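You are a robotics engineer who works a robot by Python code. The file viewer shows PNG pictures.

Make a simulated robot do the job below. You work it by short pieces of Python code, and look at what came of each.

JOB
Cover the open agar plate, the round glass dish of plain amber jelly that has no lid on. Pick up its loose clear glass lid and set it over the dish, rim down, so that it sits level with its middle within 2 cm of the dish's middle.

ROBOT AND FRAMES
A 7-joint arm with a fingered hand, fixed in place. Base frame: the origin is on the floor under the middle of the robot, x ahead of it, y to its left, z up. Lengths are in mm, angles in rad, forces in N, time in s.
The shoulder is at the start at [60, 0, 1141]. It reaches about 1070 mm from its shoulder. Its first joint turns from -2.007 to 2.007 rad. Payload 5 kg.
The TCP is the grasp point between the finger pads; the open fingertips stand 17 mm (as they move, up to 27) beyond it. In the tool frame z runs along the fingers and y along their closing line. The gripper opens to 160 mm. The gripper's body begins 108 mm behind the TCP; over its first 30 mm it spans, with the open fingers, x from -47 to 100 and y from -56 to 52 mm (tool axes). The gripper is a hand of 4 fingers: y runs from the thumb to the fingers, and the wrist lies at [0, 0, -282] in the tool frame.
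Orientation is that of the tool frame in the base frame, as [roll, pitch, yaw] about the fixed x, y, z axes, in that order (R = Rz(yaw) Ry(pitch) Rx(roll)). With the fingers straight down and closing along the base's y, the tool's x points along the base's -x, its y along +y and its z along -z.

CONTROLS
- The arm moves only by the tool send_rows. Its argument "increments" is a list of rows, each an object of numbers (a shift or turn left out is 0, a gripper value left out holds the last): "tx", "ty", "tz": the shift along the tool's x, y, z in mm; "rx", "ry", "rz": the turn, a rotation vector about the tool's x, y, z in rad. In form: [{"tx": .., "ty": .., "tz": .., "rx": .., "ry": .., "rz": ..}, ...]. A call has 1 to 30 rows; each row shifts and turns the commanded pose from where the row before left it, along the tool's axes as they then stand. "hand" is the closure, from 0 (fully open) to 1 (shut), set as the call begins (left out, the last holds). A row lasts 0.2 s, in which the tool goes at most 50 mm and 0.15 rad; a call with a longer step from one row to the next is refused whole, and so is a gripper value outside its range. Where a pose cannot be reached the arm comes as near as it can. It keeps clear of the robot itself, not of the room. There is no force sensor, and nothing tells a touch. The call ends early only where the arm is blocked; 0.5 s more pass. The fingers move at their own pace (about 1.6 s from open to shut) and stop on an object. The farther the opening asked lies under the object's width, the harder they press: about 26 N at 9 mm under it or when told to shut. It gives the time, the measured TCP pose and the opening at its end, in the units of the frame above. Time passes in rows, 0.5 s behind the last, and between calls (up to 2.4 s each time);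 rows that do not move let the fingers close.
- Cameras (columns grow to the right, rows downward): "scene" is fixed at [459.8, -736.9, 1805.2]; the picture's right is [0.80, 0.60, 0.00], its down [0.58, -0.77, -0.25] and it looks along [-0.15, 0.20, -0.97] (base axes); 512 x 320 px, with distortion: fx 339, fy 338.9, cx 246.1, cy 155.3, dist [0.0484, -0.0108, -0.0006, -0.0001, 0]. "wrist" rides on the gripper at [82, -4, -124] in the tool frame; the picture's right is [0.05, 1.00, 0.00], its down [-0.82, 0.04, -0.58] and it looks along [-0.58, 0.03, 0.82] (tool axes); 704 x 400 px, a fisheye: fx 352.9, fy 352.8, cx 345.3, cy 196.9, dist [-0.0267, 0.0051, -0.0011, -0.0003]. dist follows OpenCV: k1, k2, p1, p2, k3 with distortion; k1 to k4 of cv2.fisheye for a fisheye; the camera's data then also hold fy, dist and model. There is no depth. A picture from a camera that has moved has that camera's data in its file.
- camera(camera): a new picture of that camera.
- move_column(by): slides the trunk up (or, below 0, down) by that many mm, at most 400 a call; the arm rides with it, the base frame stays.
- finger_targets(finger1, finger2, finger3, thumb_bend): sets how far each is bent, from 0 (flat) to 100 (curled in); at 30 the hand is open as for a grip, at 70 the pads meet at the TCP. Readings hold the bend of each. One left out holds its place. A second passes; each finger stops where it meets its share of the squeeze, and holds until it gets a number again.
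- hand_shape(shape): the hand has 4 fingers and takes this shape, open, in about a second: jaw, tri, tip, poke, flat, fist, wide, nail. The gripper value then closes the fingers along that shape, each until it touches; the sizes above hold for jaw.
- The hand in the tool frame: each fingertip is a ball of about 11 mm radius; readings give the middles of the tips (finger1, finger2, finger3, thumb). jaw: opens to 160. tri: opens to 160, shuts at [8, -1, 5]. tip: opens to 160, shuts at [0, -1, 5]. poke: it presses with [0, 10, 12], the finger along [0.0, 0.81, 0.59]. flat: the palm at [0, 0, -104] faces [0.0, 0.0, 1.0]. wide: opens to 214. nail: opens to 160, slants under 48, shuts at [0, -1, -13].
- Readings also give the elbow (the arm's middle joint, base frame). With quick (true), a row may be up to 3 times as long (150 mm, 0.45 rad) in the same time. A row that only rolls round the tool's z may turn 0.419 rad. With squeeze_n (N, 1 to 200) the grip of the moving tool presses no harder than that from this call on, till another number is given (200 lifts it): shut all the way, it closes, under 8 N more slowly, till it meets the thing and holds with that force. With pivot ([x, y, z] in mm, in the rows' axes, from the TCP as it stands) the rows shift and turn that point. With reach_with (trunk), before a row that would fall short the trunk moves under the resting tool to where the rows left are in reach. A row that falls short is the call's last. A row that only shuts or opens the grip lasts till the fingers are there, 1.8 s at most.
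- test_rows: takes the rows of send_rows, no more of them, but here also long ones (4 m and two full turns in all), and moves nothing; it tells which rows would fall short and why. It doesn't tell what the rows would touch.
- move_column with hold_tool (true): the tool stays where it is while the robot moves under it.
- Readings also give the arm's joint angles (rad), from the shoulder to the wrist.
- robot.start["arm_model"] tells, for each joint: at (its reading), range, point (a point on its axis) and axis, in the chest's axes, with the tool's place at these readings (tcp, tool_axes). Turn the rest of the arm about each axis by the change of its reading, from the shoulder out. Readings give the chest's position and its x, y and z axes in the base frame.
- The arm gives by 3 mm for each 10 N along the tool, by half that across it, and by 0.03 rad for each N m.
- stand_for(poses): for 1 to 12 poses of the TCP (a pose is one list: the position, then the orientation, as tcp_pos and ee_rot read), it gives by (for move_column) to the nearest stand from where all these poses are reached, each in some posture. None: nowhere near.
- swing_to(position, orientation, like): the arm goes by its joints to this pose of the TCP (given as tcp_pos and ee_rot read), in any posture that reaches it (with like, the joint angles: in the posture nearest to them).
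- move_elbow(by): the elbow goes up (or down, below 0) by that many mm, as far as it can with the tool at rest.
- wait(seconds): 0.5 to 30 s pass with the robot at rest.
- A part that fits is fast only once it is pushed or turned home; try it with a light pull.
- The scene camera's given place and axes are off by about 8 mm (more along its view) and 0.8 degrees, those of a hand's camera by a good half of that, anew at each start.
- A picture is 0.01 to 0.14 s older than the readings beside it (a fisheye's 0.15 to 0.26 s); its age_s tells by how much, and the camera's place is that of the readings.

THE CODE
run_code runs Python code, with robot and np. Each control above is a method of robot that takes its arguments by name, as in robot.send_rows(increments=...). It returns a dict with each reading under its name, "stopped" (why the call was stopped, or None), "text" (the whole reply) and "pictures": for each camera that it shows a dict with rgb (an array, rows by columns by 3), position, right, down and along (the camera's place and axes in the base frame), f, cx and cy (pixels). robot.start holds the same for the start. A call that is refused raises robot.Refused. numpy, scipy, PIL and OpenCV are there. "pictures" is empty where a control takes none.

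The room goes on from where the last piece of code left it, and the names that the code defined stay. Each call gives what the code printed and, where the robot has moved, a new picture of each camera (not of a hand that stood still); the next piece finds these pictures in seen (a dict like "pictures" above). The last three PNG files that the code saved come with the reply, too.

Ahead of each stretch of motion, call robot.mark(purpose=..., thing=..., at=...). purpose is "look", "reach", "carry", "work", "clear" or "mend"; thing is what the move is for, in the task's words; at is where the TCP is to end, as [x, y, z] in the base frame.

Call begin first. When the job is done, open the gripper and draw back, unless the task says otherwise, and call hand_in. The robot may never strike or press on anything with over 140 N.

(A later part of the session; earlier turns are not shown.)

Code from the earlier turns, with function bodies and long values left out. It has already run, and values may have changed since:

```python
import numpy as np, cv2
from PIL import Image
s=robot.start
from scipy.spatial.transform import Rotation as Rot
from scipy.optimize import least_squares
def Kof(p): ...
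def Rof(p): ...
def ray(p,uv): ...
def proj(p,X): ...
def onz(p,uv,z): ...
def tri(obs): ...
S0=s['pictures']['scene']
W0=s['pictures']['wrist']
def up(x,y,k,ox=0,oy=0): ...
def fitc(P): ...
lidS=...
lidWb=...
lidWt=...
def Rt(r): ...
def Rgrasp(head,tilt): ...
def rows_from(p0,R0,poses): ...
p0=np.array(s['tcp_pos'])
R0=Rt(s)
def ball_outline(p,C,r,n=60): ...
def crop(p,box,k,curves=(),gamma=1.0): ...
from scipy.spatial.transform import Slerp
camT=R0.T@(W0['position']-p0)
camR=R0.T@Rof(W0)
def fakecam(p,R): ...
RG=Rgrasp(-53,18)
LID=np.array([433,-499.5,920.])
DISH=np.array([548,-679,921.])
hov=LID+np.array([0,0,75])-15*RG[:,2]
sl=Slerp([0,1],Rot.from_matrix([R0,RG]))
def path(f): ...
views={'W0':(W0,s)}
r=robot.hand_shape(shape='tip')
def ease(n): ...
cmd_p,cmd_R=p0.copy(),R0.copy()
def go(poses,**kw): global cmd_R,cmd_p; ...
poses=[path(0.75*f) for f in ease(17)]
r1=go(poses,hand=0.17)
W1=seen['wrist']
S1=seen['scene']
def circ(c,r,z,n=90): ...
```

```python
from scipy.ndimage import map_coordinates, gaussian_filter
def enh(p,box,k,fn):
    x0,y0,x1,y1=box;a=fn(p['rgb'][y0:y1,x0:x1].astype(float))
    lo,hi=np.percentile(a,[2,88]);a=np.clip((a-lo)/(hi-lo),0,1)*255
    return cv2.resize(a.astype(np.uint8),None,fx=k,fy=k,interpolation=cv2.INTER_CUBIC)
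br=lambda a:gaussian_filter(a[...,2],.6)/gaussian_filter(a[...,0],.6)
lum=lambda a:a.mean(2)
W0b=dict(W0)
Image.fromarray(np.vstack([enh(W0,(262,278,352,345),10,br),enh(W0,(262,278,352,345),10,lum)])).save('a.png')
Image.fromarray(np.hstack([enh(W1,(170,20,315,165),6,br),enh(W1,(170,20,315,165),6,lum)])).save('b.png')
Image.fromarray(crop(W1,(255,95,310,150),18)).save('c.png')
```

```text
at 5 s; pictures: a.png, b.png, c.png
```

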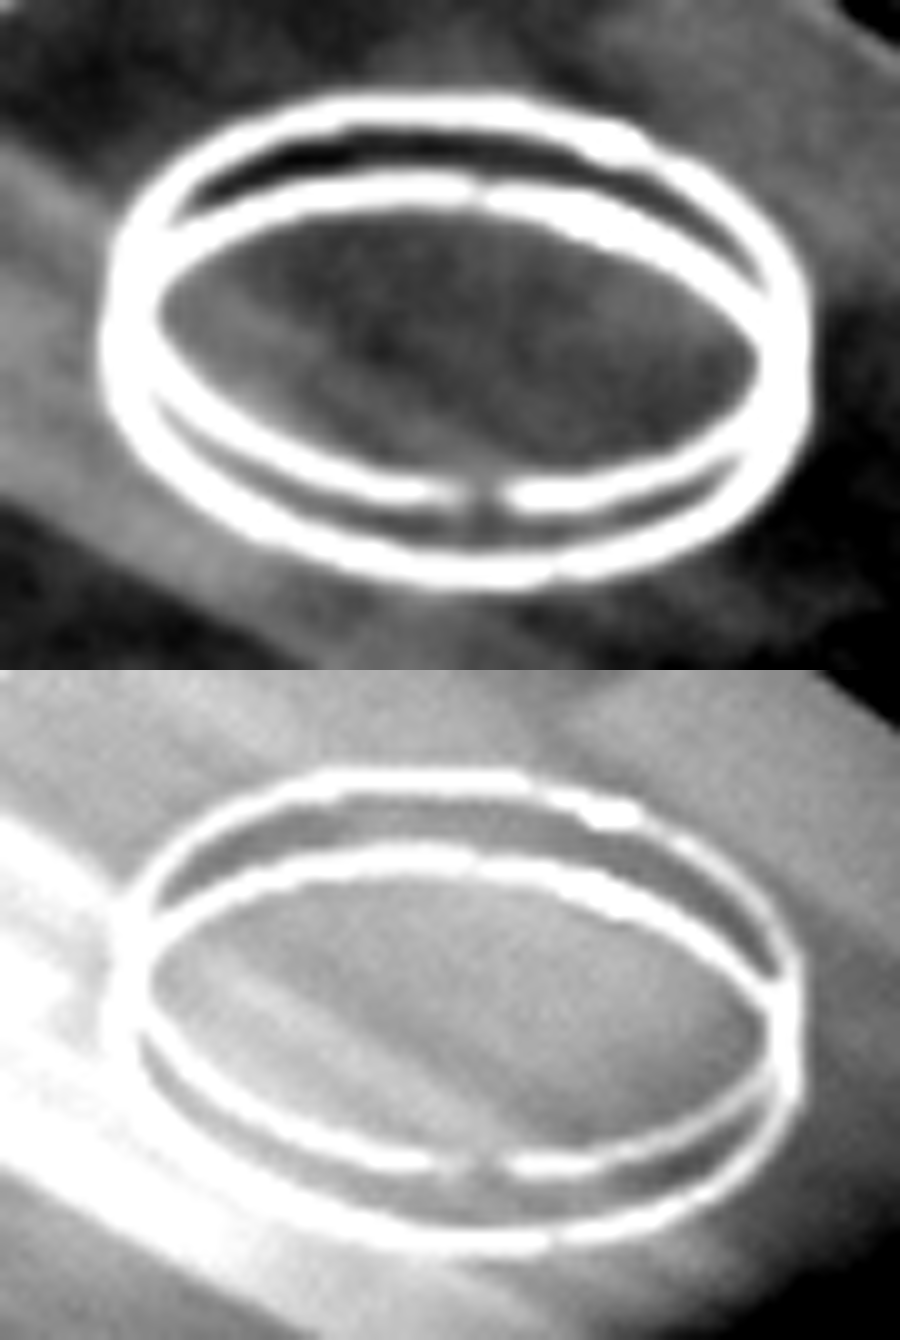

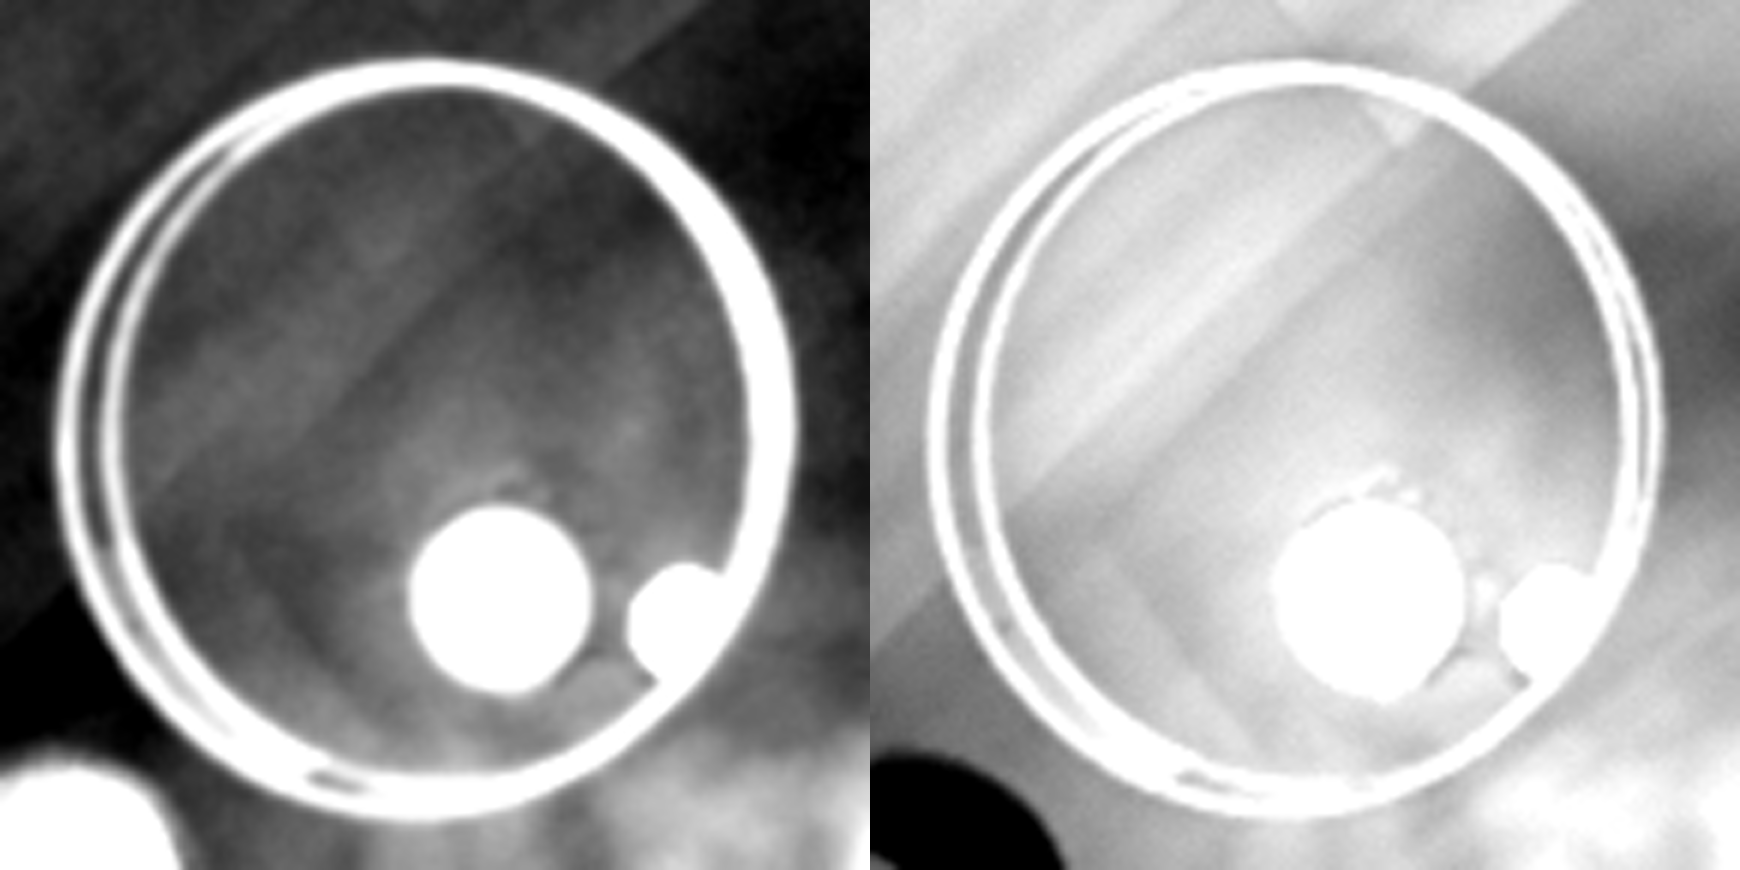

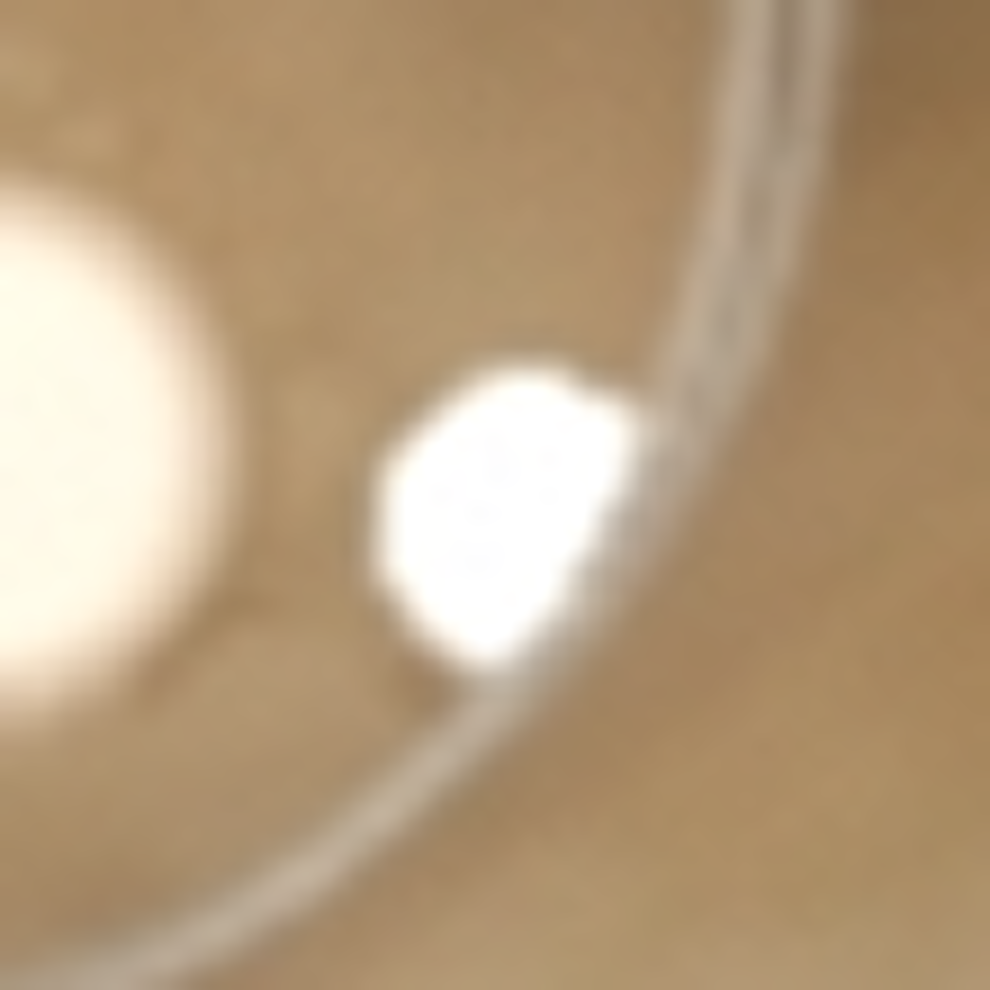

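```python
def camfix(p,r,d):
    # wrist: d = mount shift(3, tool axes) + rotvec(3, tool axes); scene: base axes
    q=dict(p)
    if p['model']=='fisheye':
        R=Rt(r);pos=np.array(p['position'])+R@d[:3];M=R@Rot.from_rotvec(d[3:]).as_matrix()@R.T@Rof(p)
    else:
        pos=p['position']+d[:3];M=Rot.from_rotvec(d[3:]).as_matrix()@Rof(p)
    U,_,Vt=np.linalg.svd(M);M=U@Vt
    q['position']=pos;q['right'],q['down'],q['along']=M.T;return q
def ridge(p,uv,w=1.6,chan=2,thr=6):
    g=gaussian_filter(p['rgb'][...,chan].astype(float),0.5)
    t=np.roll(uv,-1,0)-np.roll(uv,1,0);n=np.c_[t[:,1],-t[:,0]];n/=np.linalg.norm(n,axis=1)[:,None]
    ss=np.arange(-w,w+.01,.05);out=[];idx=[]
    for i,(a,b) in enumerate(zip(uv,n)):
        P=a+np.outer(ss,b);v=map_coordinates(g,[P[:,1],P[:,0]],order=3,mode='nearest');k=v.argmax()
        if 2<k<len(ss)-3 and v[k]-v.min()>thr and v[k]<235: out.append(P[k]);idx.append(i)
    return np.array(out),np.array(idx)
def ringpts(p,seed,z,other=None,sep=2.6,w=1.6):
    c,r,_=fitc(onz(p,seed,z))
    for it in range(2):
        uv=proj(p,circ(c,r,z));pts,idx=ridge(p,uv,w)
        if other is not None:
            d=np.linalg.norm(pts[:,None]-other[None],axis=2).min(1);pts=pts[d>sep]
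        c,r,_=fitc(onz(p,pts,z))
    return pts
def dense(p,seed,z):
    c,r,_=fitc(onz(p,seed,z));return proj(p,circ(c,r,z,720))
l1t=[up(x,y,8,170,20) for x,y in [(88,590),(130,390),(250,215),(420,115),(580,95),(900,250),(1012,530),(1000,700),(870,945),(540,1080),(300,1005),(150,835)]]
l1b=[up(x,y,8,170,20) for x,y in [(148,590),(180,410),(290,235),(440,135),(600,100),(920,235),(1046,540),(1025,710),(880,935),(560,1052),(340,985),(195,820)]]
obs=[]
obs.append(('W0','b',ringpts(W0,lidWb,905,dense(W0,lidWt,920))));obs.append(('W0','t',ringpts(W0,lidWt,920,dense(W0,lidWb,905))))
obs.append(('W1','b',ringpts(W1,l1b,905,dense(W1,l1t,920))));obs.append(('W1','t',ringpts(W1,l1t,920,dense(W1,l1b,905))))
obs.append(('S0','m',ringpts(S0,lidS,912)))
print([(a,b,len(c)) for a,b,c in obs])
views['S0']=(S0,s);views['S1']=(S1,r1)
Image.fromarray(crop(W1,(170,20,315,165),7,[obs[2][2],obs[3][2]])).save('a.png')
Image.fromarray(crop(W1,(340,35,400,85),16)).save('b.png')
Image.fromarray(crop(W1,(145,135,215,205),14,gamma=.7)).save('c.png')
```

```text
[('W0', 'b', 75), ('W0', 't', 75), ('W1', 'b', 55), ('W1', 't', 59), ('S0', 'm', 84)]
at 5 s; pictures: a.png, b.png, c.png
```

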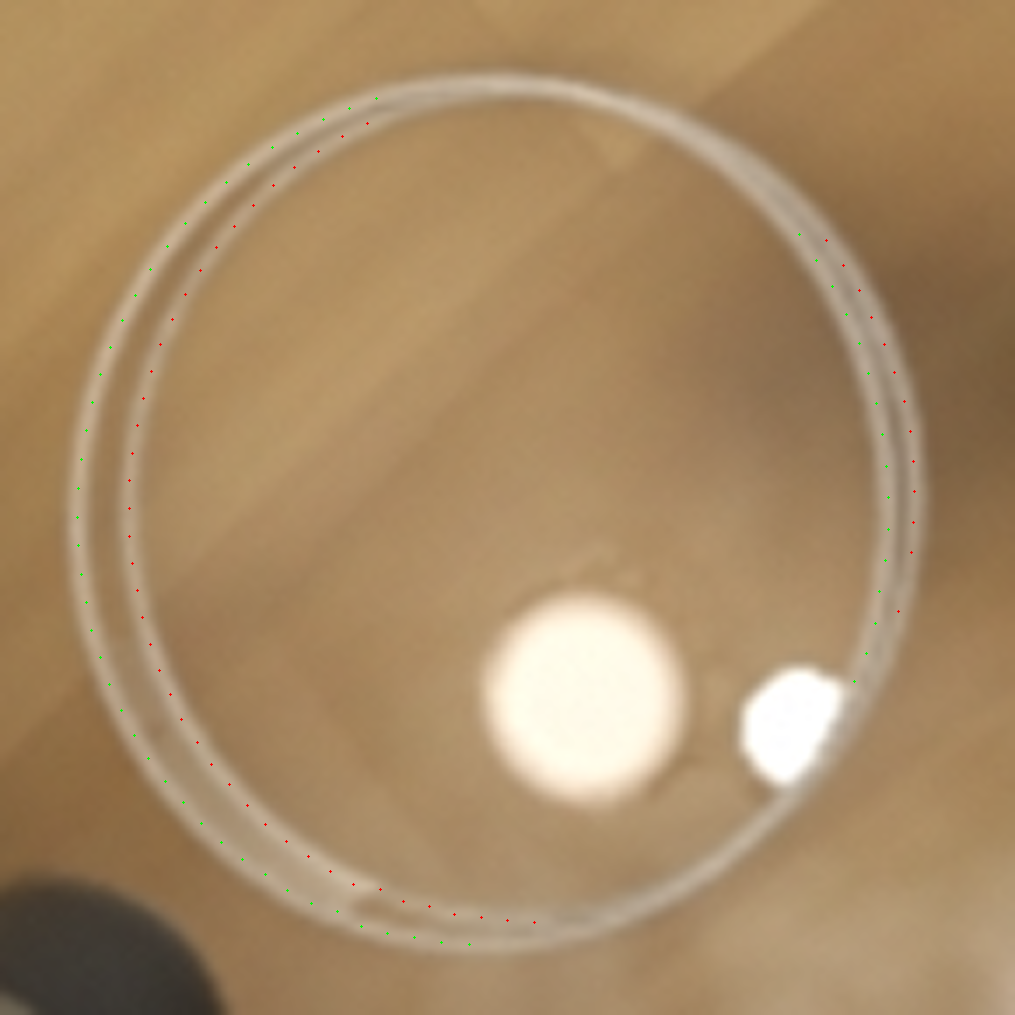

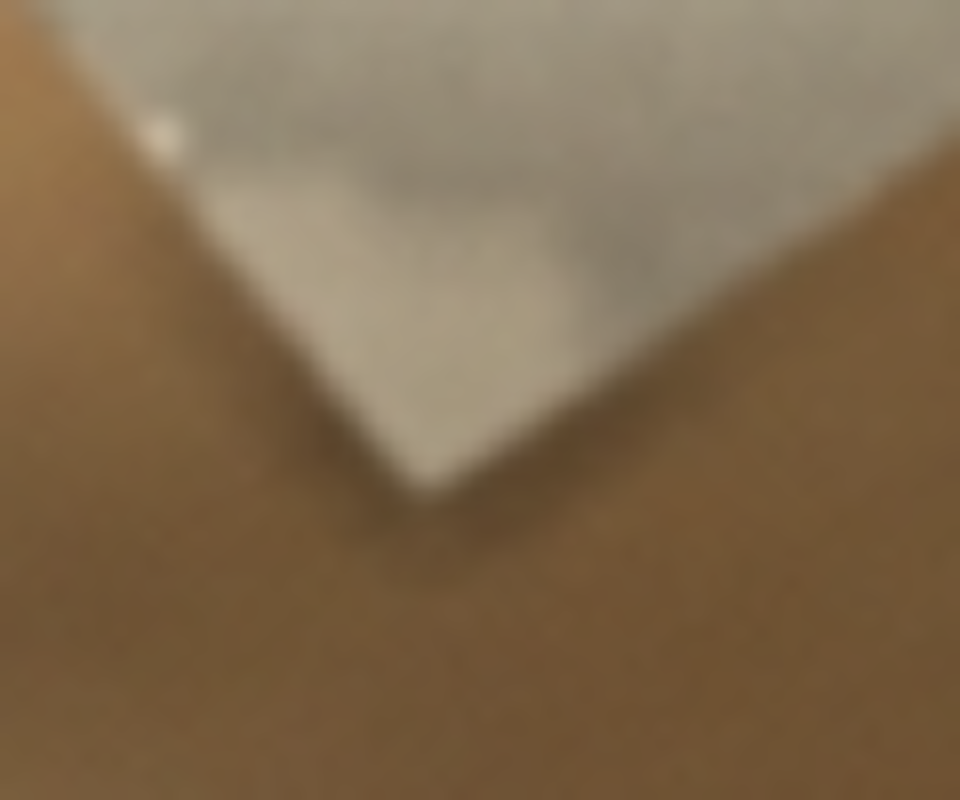

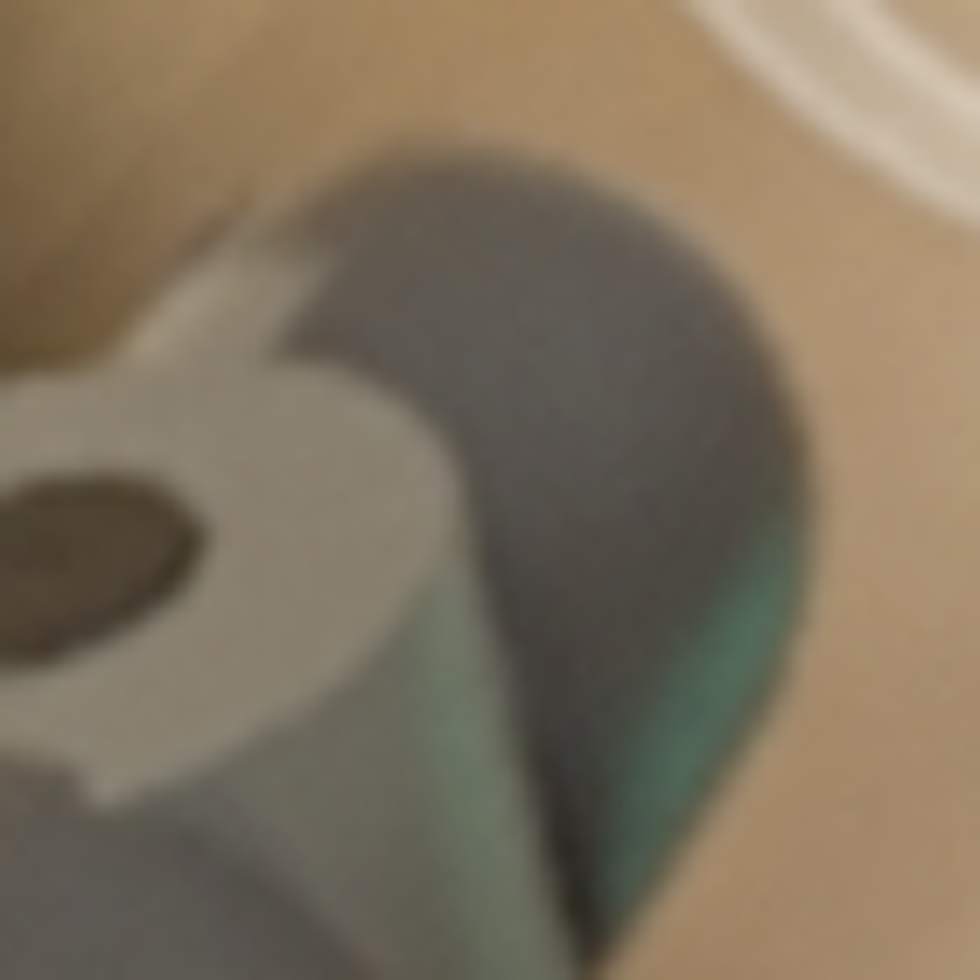

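```python
pts={'f1':[('S0',up(120,193,8,240,130)),('W0',up(608,38,6,180,260)),('W1',up(424,503,16,340,35))],
     'f2':[('S0',up(435,501,3)),('W0',up(260,313,2.5))],
     'screw':[('S0',up(917,953,8,240,130)),('W0',up(543,752,6,180,260)),('W1',up(81,29,2))]}
def solve(obs,pts,extra=None,verbose=True):
    names=list(pts);wv=[k for k in views if k[0]=='W']
    X0=[tri([(views[v][0],uv) for v,uv in pts[n]])[0] for n in names]
    x0=np.r_[np.zeros(12),435,-502,52,905,920,np.ravel(X0),np.zeros(6*len(wv))]
    def cams(x):
        C={}
        for k,(p,r) in views.items():
            if k[0]=='W':
                j=17+3*len(names)+6*wv.index(k);C[k]=camfix(p,r,x[:6]+x[j:j+6])
            else: C[k]=camfix(p,r,x[6:12])
        return C
    def res(x):
        C=cams(x);o=[x[:3]/3,x[3:6]/.006,x[6:9]/6,x[9:12]/.01]
        o.append((x[17+3*len(names):].reshape(-1,6)/[.3,.3,.3,.001,.001,.001]).ravel())
        cx,cy,r,zb,zt=x[12:17]
        for v,k,P in obs:
            z={'b':zb,'t':zt,'m':(zb+zt)/2}[k];Q=onz(C[v],P,z);e=Q[:,:2]-[cx,cy];e/=np.linalg.norm(e,axis=1)[:,None]
            Qc=np.c_[[cx,cy]+r*e,np.full(len(e),z)];a=proj(C[v],Qc);t=proj(C[v],Qc+np.c_[-e[:,1],e[:,0],0*e[:,0]]*.1)-a
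            t/=np.linalg.norm(t,axis=1)[:,None]
            o.append(((P-a)[:,0]*t[:,1]-(P-a)[:,1]*t[:,0])/(0.6 if v[0]=='W' else 1.5))
        for i,n in enumerate(names):
            for v,uv in pts[n]: o.append((proj(C[v],x[17+3*i:20+3*i])[0]-uv)/.5)
        if extra: o.append(extra(x,C))
        return np.concatenate(o)
    f=least_squares(res,x0,x_scale='jac');sd=np.sqrt(np.diag(np.linalg.inv(f.jac.T@f.jac)))
    if verbose:
        np.set_printoptions(suppress=True)
        print('cost',round(f.cost,1),len(f.fun));print('wrist',f.x[:6].round(4),sd[:6].round(4));print('scene',f.x[6:12].round(4));print('lid',f.x[12:17].round(2),sd[12:17].round(2));print(f.x[17:17+3*len(names)].reshape(-1,3).round(1))
    return f.x,cams(f.x)
x,C=solve(obs,pts)
thumbpts={'W1':[up(a,b,14,145,135) for a,b in [(450,142),(560,158),(660,212),(740,290),(795,400),(817,510),(806,620)]],
          'W0':[up(a,b,8,100,130) for a,b in [(430,120),(500,135),(570,180),(615,245),(632,320),(622,400)]]}
def thumbres(x,C,rad=13):
    o=[]
    for v,P in thumbpts.items():
        r=views[v][1];c=np.array(r['tcp_pos'])+Rt(r)@np.array(r['fingertips'][3])
        o.append(np.linalg.norm(np.cross(c-C[v]['position'],ray(C[v],P)),axis=1)-rad)
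    return np.concatenate(o)
print(thumbres(x,C).round(1))
x2,C2=solve(obs,pts,lambda x,C:thumbres(x,C)/1.5)
print(thumbres(x2,C2).round(1))
Image.fromarray(crop(W1,(0,0,704,400),2,[ball_outline(C[ 'W1'],np.array(r1['tcp_pos'])+Rt(r1)@np.array(t),rr) for t,rr in zip(r1['fingertips'],(11,11,11,13))],0.8)).save('c.png')
```

```text
cost 36.2 388
wrist [-3.8641  0.3441  0.1715 -0.0017 -0.0018  0.0002] [1.746  1.6491 2.8592 0.0029 0.0019 0.0047]
scene [ 1.5266 -1.6192  3.4344 -0.0002 -0.0081  0.0029]
lid [ 439.47 -498.69   52.02  904.43  918.95] [2.06 1.49 0.4  3.82 3.76]
[[ 337.5 -532.5  907.5]
 [ 127.7 -742.2  908.4]
 [ 686.5 -582.6  934.3]]
[-3.2 -2.5 -1.7 -0.7  0.3  1.3  2.1 -1.6 -0.7  0.6  1.7  2.4  2.7]
cost 38.8 401
wrist [-1.5553 -0.942   0.7726 -0.0023 -0.0028  0.0008] [1.0248 1.2781 1.7452 0.0028 0.0017 0.004 ]
scene [ 2.7472 -3.346   7.597  -0.0024 -0.0091  0.0021]
lid [ 441.74 -500.58   52.54  901.45  916.1 ] [1.29 0.77 0.21 2.29 2.25]
[[ 338.7 -534.7  904.5]
 [ 126.9 -745.9  905.2]
 [ 690.2 -585.4  932.1]]
[-0.9 -0.8 -0.8 -0.6 -0.4 -0.1  0.1  0.3  0.5  0.8  0.9  0.9  0.6]
at 5 s; pictures: c.png
```

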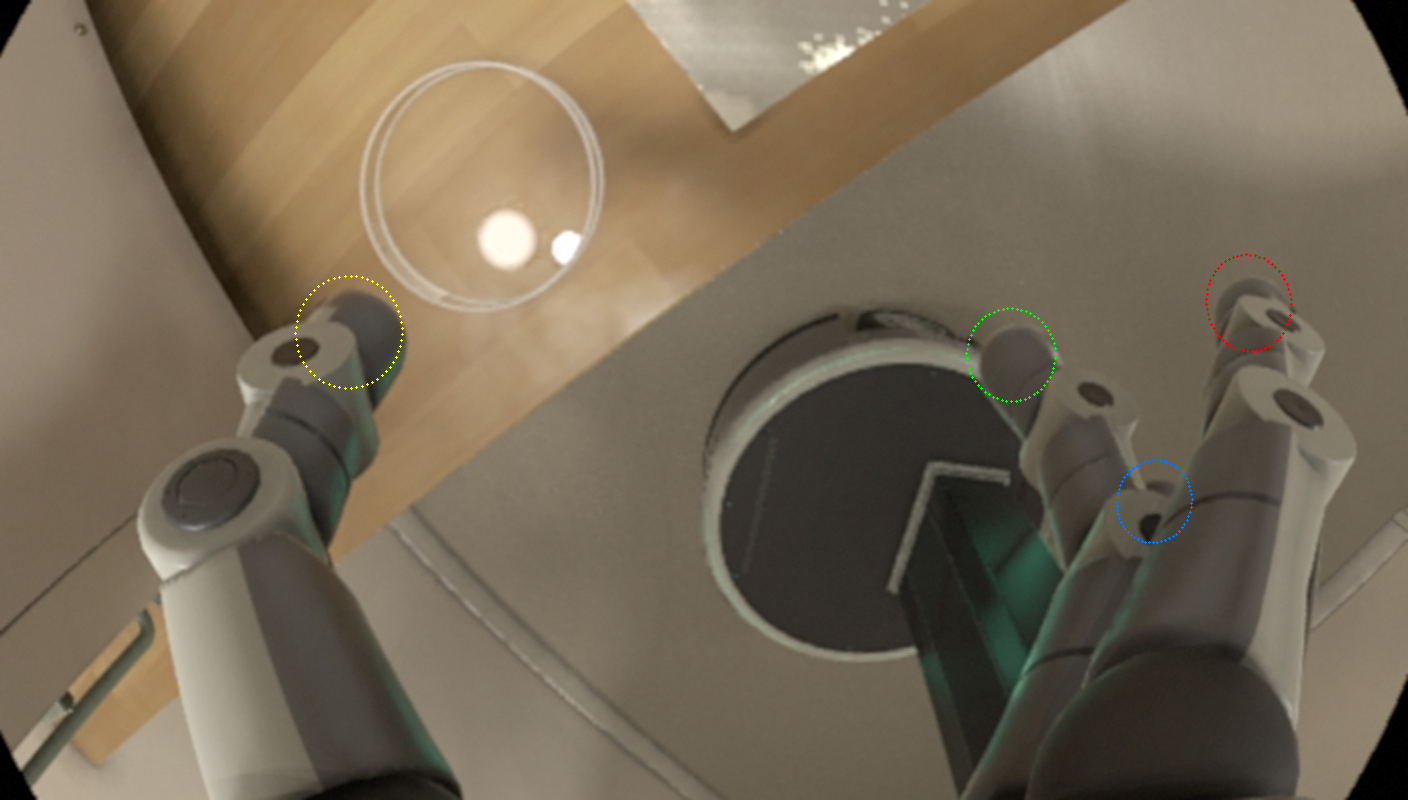

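```python
def bez(P,t):
    P=[np.array(q,float) for q in P]
    while len(P)>1: P=[a+(b-a)*t for a,b in zip(P[:-1],P[1:])]
    return P[0]
TIP=np.array([0,-1,5.])
tgt=np.array([441,-500,948.])-RG@TIP
sl2=Slerp([0,1],Rot.from_matrix([cmd_R,RG]))
poses=[(bez([cmd_p,[tgt[0]-15,tgt[1],1025],tgt],t),sl2([min(1,t*1.08)]).as_matrix()[0]) for t in ease(9)]
r2=go(poses,hand=0.22)
```

```text
clock: 7.1
tcp_pos: [438.6, -499.4, 954.5]
ee_rot: [-3.137, -0.315, -0.925]
gripper_width: 124.8
shape: tip
bend: [1.0, 39.0, 1.0, 39.0]
fingertips: [[30.9, 125.2, -14.9], [-0.3, 72.9, 6.8], [-29.8, 125.3, -14.7], [-0.1, -75.1, 4.2]]
joint angles: [0.627, 0.541, -0.377, 1.806, 0.227, 0.625, 1.107]
elbow: [238.4, -147.1, 1450.6]
joints allow a turn about the tool's z of: [2.793, -5.061]
trunk travel left (down, up): [-750.0, 240.0]
chest position: [-0.3, -0.7, 1141.6]
chest axes: [[1.0, 0.0, 0.0001], [0.0, 1.0, 0.0001], [-0.0001, -0.0001, 1.0]]
cmd [ 439.3 -499.4  952.8] err [-0.7 -0.   1.7] [ 0.002  -0.004   0.0014]
at 7 s; pictures: scene, wrist
```

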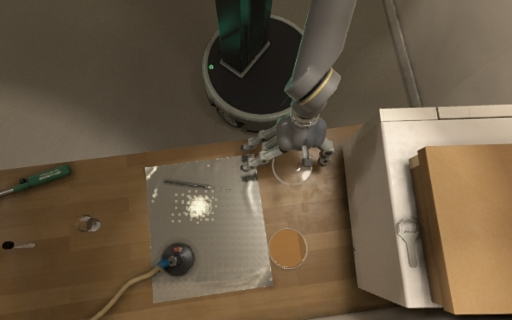

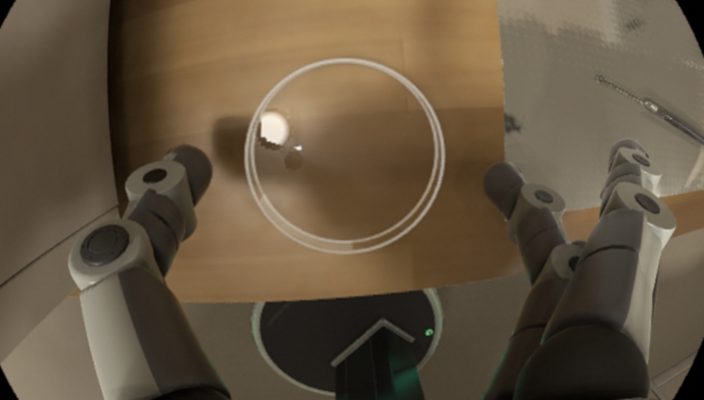

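```python
W2=seen['wrist'];S2=seen['scene'];views['W2']=(W2,r2)
q=camfix(W2,r2,x2[:6])
cb=proj(q,circ(x2[12:14],x2[14],x2[15]));ct=proj(q,circ(x2[12:14],x2[14],x2[16]))
Image.fromarray(crop(W2,(235,48,455,262),5,[cb,ct])).save('a.png')
Image.fromarray(crop(W2,(240,100,320,180),12)).save('b.png')
Image.fromarray(np.hstack([crop(W2,(150,135,225,210),10,gamma=.7),crop(W2,(470,150,545,225),10,gamma=.7)])).save('c.png')
```

```text
at 7 s; pictures: a.png, b.png, c.png
```

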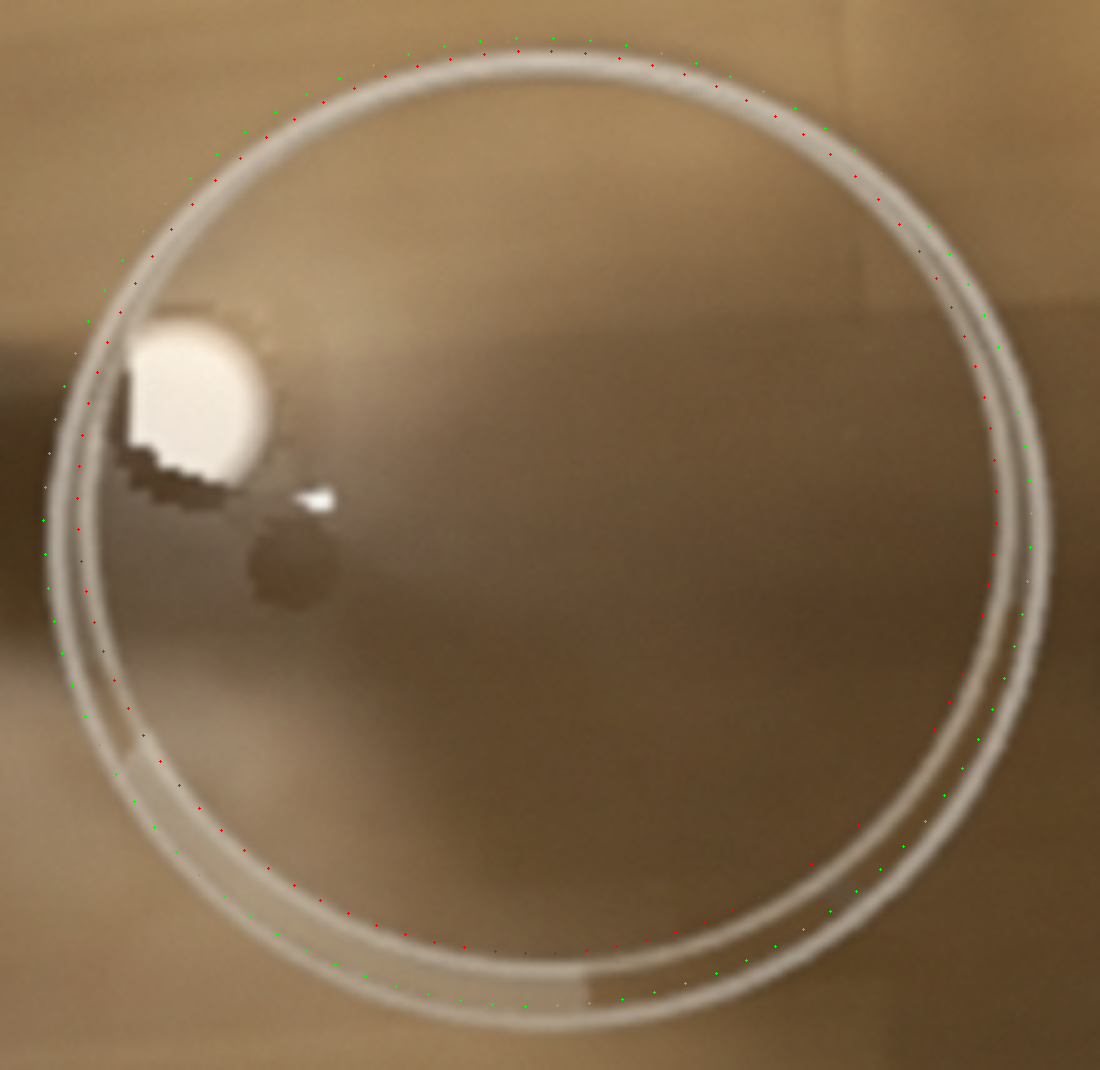

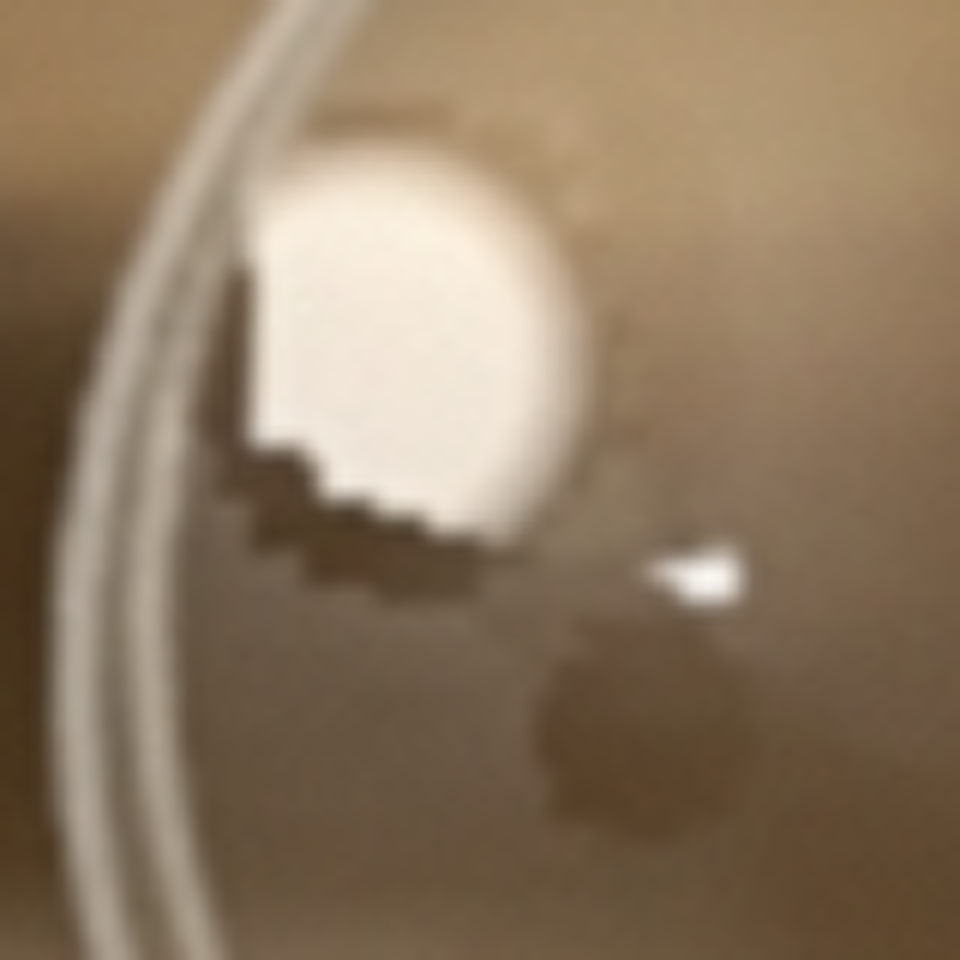

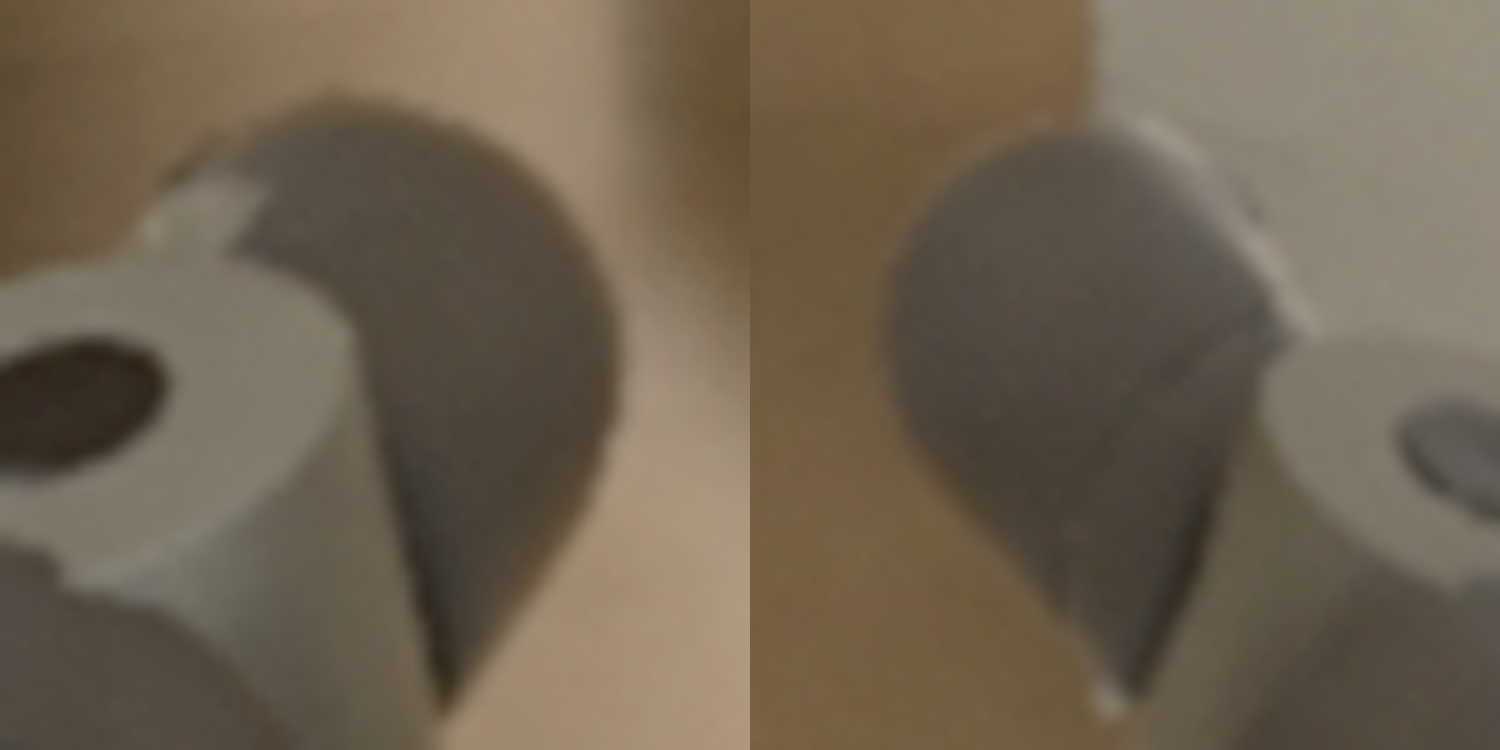

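```python
l2t=[up(x,y,5,235,48) for x,y in [(57,540),(75,400),(130,290),(550,58),(940,262),(1015,400),(1040,560),(985,775),(800,950),(550,1021),(300,955),(125,785)]]
l2b=[up(x,y,5,235,48) for x,y in [(87,540),(100,400),(150,290),(550,70),(925,270),(985,390),(1008,540),(950,745),(780,908),(550,970),(310,905),(150,740)]]
obs=[o for o in obs if o[0]!='W2']
obs.append(('W2','b',ringpts(W2,l2b,901,dense(W2,l2t,916),sep=3.2)));obs.append(('W2','t',ringpts(W2,l2t,916,dense(W2,l2b,901),sep=3.2)))
thumbpts['W2']=[up(a,b,10,150,135) for a,b in [(360,97),(450,113),(530,165),(590,240),(621,330),(620,410)]]
x,C=solve(obs,pts);print(thumbres(x,C).round(1))
x2,C2=solve(obs,pts,lambda x,C:thumbres(x,C)/1.5);print(thumbres(x2,C2).round(1))
fpts=[up(a-750,b,10,470,150) for a,b in [(1080,120),(1000,135),(930,190),(890,270),(883,340),(900,420)]]
for CC in (C,C2):
    c=np.array(r2['tcp_pos'])+Rt(r2)@np.array(r2['fingertips'][1])
    print(np.linalg.norm(np.cross(c-CC['W2']['position'],ray(CC['W2'],fpts)),axis=1).round(1))
Image.fromarray(crop(W2,(130,40,570,270),4,[ball_outline(C2['W2'],np.array(r2['tcp_pos'])+Rt(r2)@np.array(t),rr) for t,rr in zip(r2['fingertips'],(11,11,11,13))],0.8)).save('c.png')
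```

```text
cost 52.9 522
wrist [-1.9616  0.5193  0.4806 -0.0055 -0.0024  0.0061] [1.2631 1.1378 2.7793 0.0023 0.0018 0.0039]
scene [ 1.2348 -2.6396  3.3072 -0.0017 -0.0061 -0.0023]
lid [ 438.62 -500.63   52.12  903.6   917.72] [1.01 0.96 0.21 2.93 2.92]
[[ 336.2 -533.9  906.3]
 [ 124.5 -742.8  906.4]
 [ 685.  -586.2  933.2]]
[-1.1 -0.5  0.   0.6  1.1  1.6  1.8  0.7  1.2  1.8  2.1  2.1  1.8 -0.5
  0.5  1.2  2.   2.5  2.5]
cost 56.4 541
wrist [-0.6183 -0.2876 -1.0621 -0.0044 -0.0036  0.0033] [0.9193 1.0335 1.5646 0.0022 0.0015 0.0033]
scene [ 2.1567 -3.034   6.5382 -0.0018 -0.0068  0.0003]
lid [ 439.59 -500.67   52.33  904.67  918.84] [0.77 0.57 0.15 1.66 1.65]
[[ 336.9 -534.4  907.2]
 [ 125.1 -744.4  907.4]
 [ 686.6 -585.8  934.8]]
[-1.2 -1.1 -0.9 -0.6 -0.2  0.2  0.6  0.4  0.4  0.6  0.7  0.5  0.3 -0.4
  0.   0.3  0.8  1.1  1.1]
[8.6 8.  7.5 7.6 8.  9. ]
[9.3 8.6 7.8 7.5 7.8 8.6]
at 7 s; pictures: c.png
```

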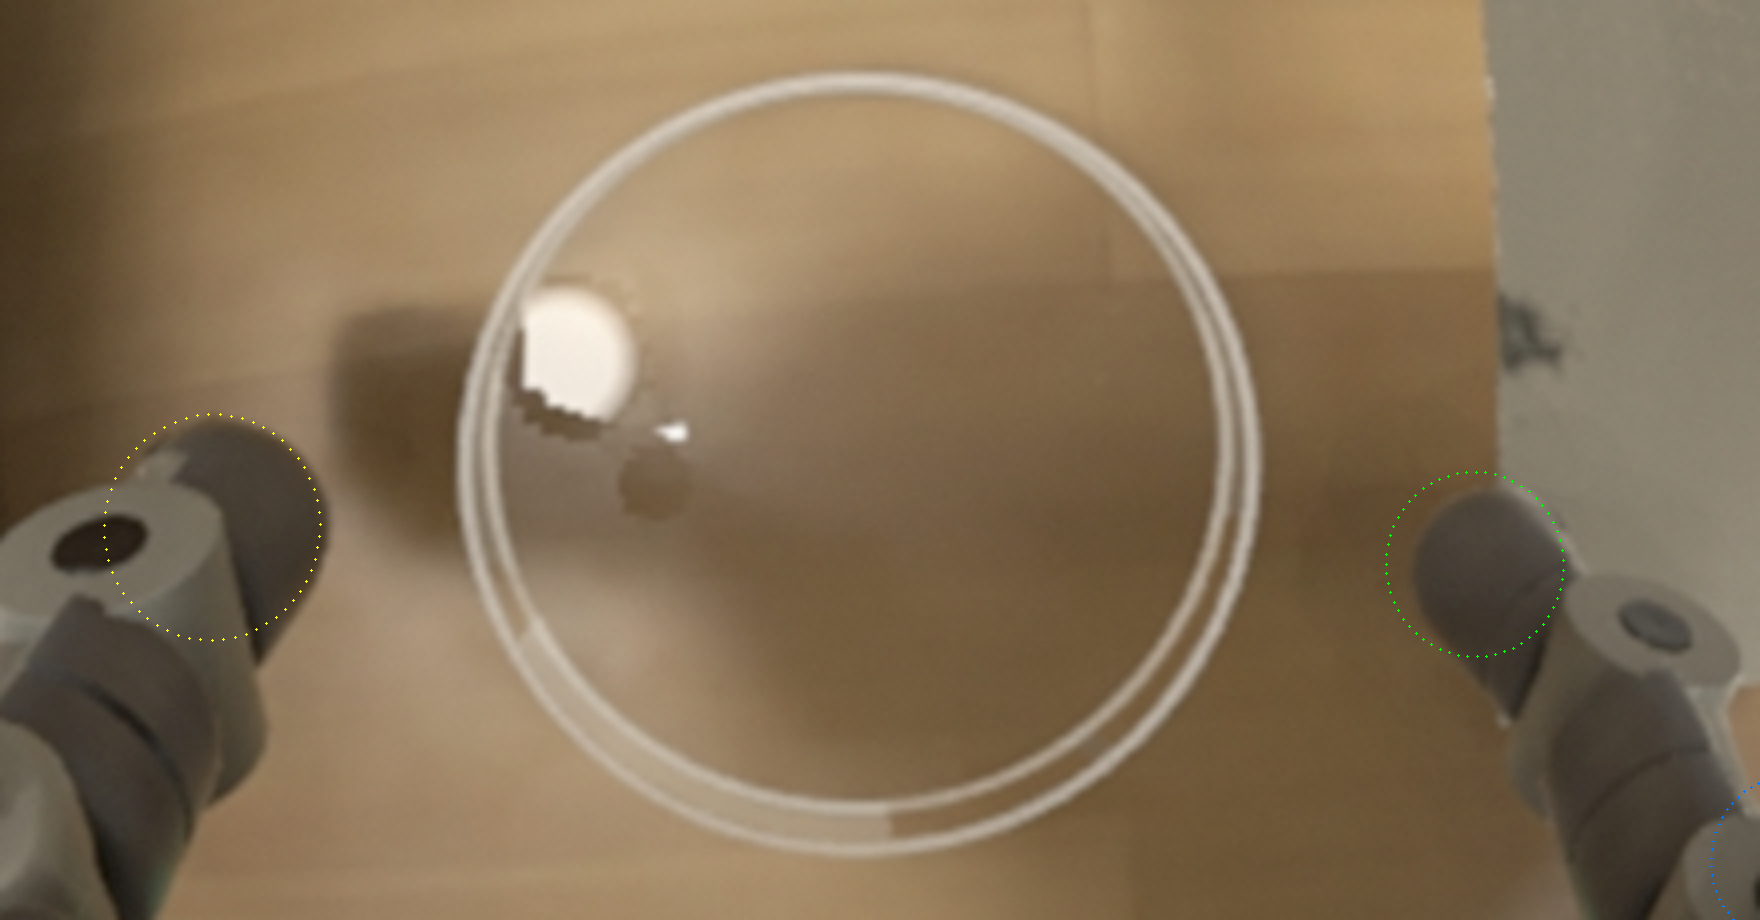

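```python
tgt=np.array([439.4,-500.7,0])-RG@np.array([-0.2,0,5.5]);tgt[2]=920.4
print(tgt)
pa=cmd_p.copy()
r3=go([(pa+(tgt-pa)*t,RG) for t in (0.15,0.42,0.68,0.86,0.96,1.0)])
print([ (np.array(r3['tcp_pos'])+Rt(r3)@np.array(t)).round(1) for t in r3['fingertips']])
```

```text
[ 438.49163114 -499.4945538   920.4       ]
clock: 8.6
tcp_pos: [437.4, -498.1, 919.2]
ee_rot: [-3.136, -0.315, -0.925]
gripper_width: 124.8
shape: tip
bend: [1.0, 39.0, 1.0, 39.0]
fingertips: [[30.9, 125.2, -14.9], [-0.3, 72.9, 6.8], [-29.8, 125.3, -14.7], [-0.1, -75.1, 4.2]]
joint angles: [0.653, 0.59, -0.344, 1.824, 0.286, 0.546, 1.093]
elbow: [245.8, -159.2, 1443.4]
joints allow a turn about the tool's z of: [2.793, -5.061]
trunk travel left (down, up): [-750.0, 240.0]
chest position: [-0.2, -0.6, 1141.6]
chest axes: [[1.0, 0.0, 0.0], [0.0, 1.0, 0.0], [0.0, 0.0, 1.0]]
cmd [ 438.5 -499.5  920.4] err [-1.1  1.4 -1.2] [ 0.0025 -0.0048  0.0018]
[array([ 352.4, -593.4,  942.3]), array([ 380.4, -543.5,  912.3]), array([ 317.6, -547.5,  923.3]), array([ 498. , -453.7,  915.6])]
at 9 s; pictures: scene, wrist
```

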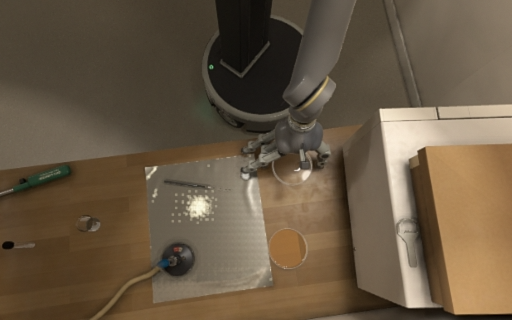

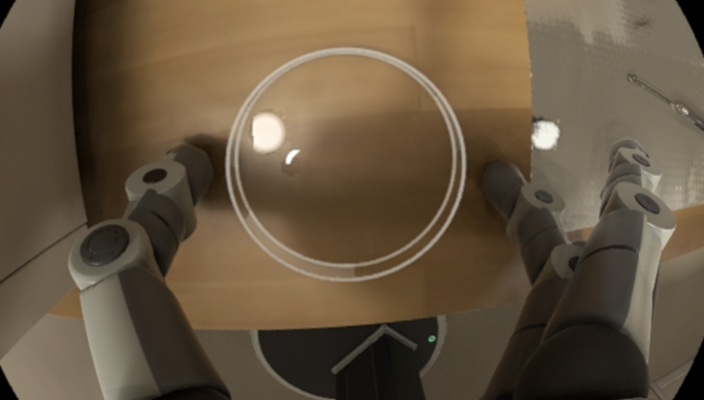

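```python
W3=seen['wrist'];S3=seen['scene'];views['W3']=(W3,r3)
def two_rings(p,q,c,r,zb,zt,sep=3.2):
    # p picture, q corrected camera
    q=dict(q);q['rgb']=p['rgb']
    sb=proj(q,circ(c,r,zb,24));st=proj(q,circ(c,r,zt,24))
    for it in range(2):
        b=ringpts(q,sb,zb,dense(q,st,zt),sep=sep,w=2.5-0.9*it);t=ringpts(q,st,zt,dense(q,sb,zb),sep=sep,w=2.5-0.9*it);sb,st=b,t
    return b,t
b,t=two_rings(W3,camfix(W3,r3,x2[:6]),x2[12:14],x2[14],x2[15],x2[16])
obs=[o for o in obs if o[0]!='W3']+[('W3','b',b),('W3','t',t)]
x,C=solve(obs,pts)
x2,C2=solve(obs,pts,lambda x,C:np.r_[thumbres(x,C)/2.5,(x[15]-901)/1.0])
for xx in (x,x2):
    print('lid centre in tool frame, at tip height',Rt(r3).T@(np.array([xx[12],xx[13],914])-np.array(r3['tcp_pos'])))
Image.fromarray(crop(W3,(130,30,570,300),4,[b,t],0.7)).save('c.png')
```

```text
cost 69.1 684
wrist [ 0.5851  0.0791  1.4815 -0.0054 -0.0053  0.0063] [1.0773 1.0581 2.7628 0.0019 0.0016 0.0037]
scene [ 2.1027 -3.8868  6.2397 -0.003  -0.0066 -0.0025]
lid [ 440.04 -501.69   52.58  901.13  915.23] [0.9  0.85 0.17 2.84 2.83]
[[ 336.8 -535.3  903.6]
 [ 123.5 -745.3  903.3]
 [ 687.5 -587.9  931.4]]
cost 71.9 704
wrist [ 0.013  -1.2879  0.7711 -0.0053 -0.0046  0.0011] [0.8892 0.804  0.9245 0.0019 0.0015 0.0029]
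scene [ 2.4974 -3.2754  6.6506 -0.0024 -0.0078  0.0014]
lid [ 440.53 -500.64   52.53  901.75  915.85] [0.63 0.57 0.15 0.87 0.87]
[[ 337.5 -534.8  904.3]
 [ 125.3 -745.6  904.5]
 [ 688.5 -585.6  931.8]]
lid centre in tool frame, at tip height [2.62856869 0.0883607  6.3252219 ]
lid centre in tool frame, at tip height [ 2.10714377 -0.93755721  6.16105088]
at 9 s; pictures: c.png
```

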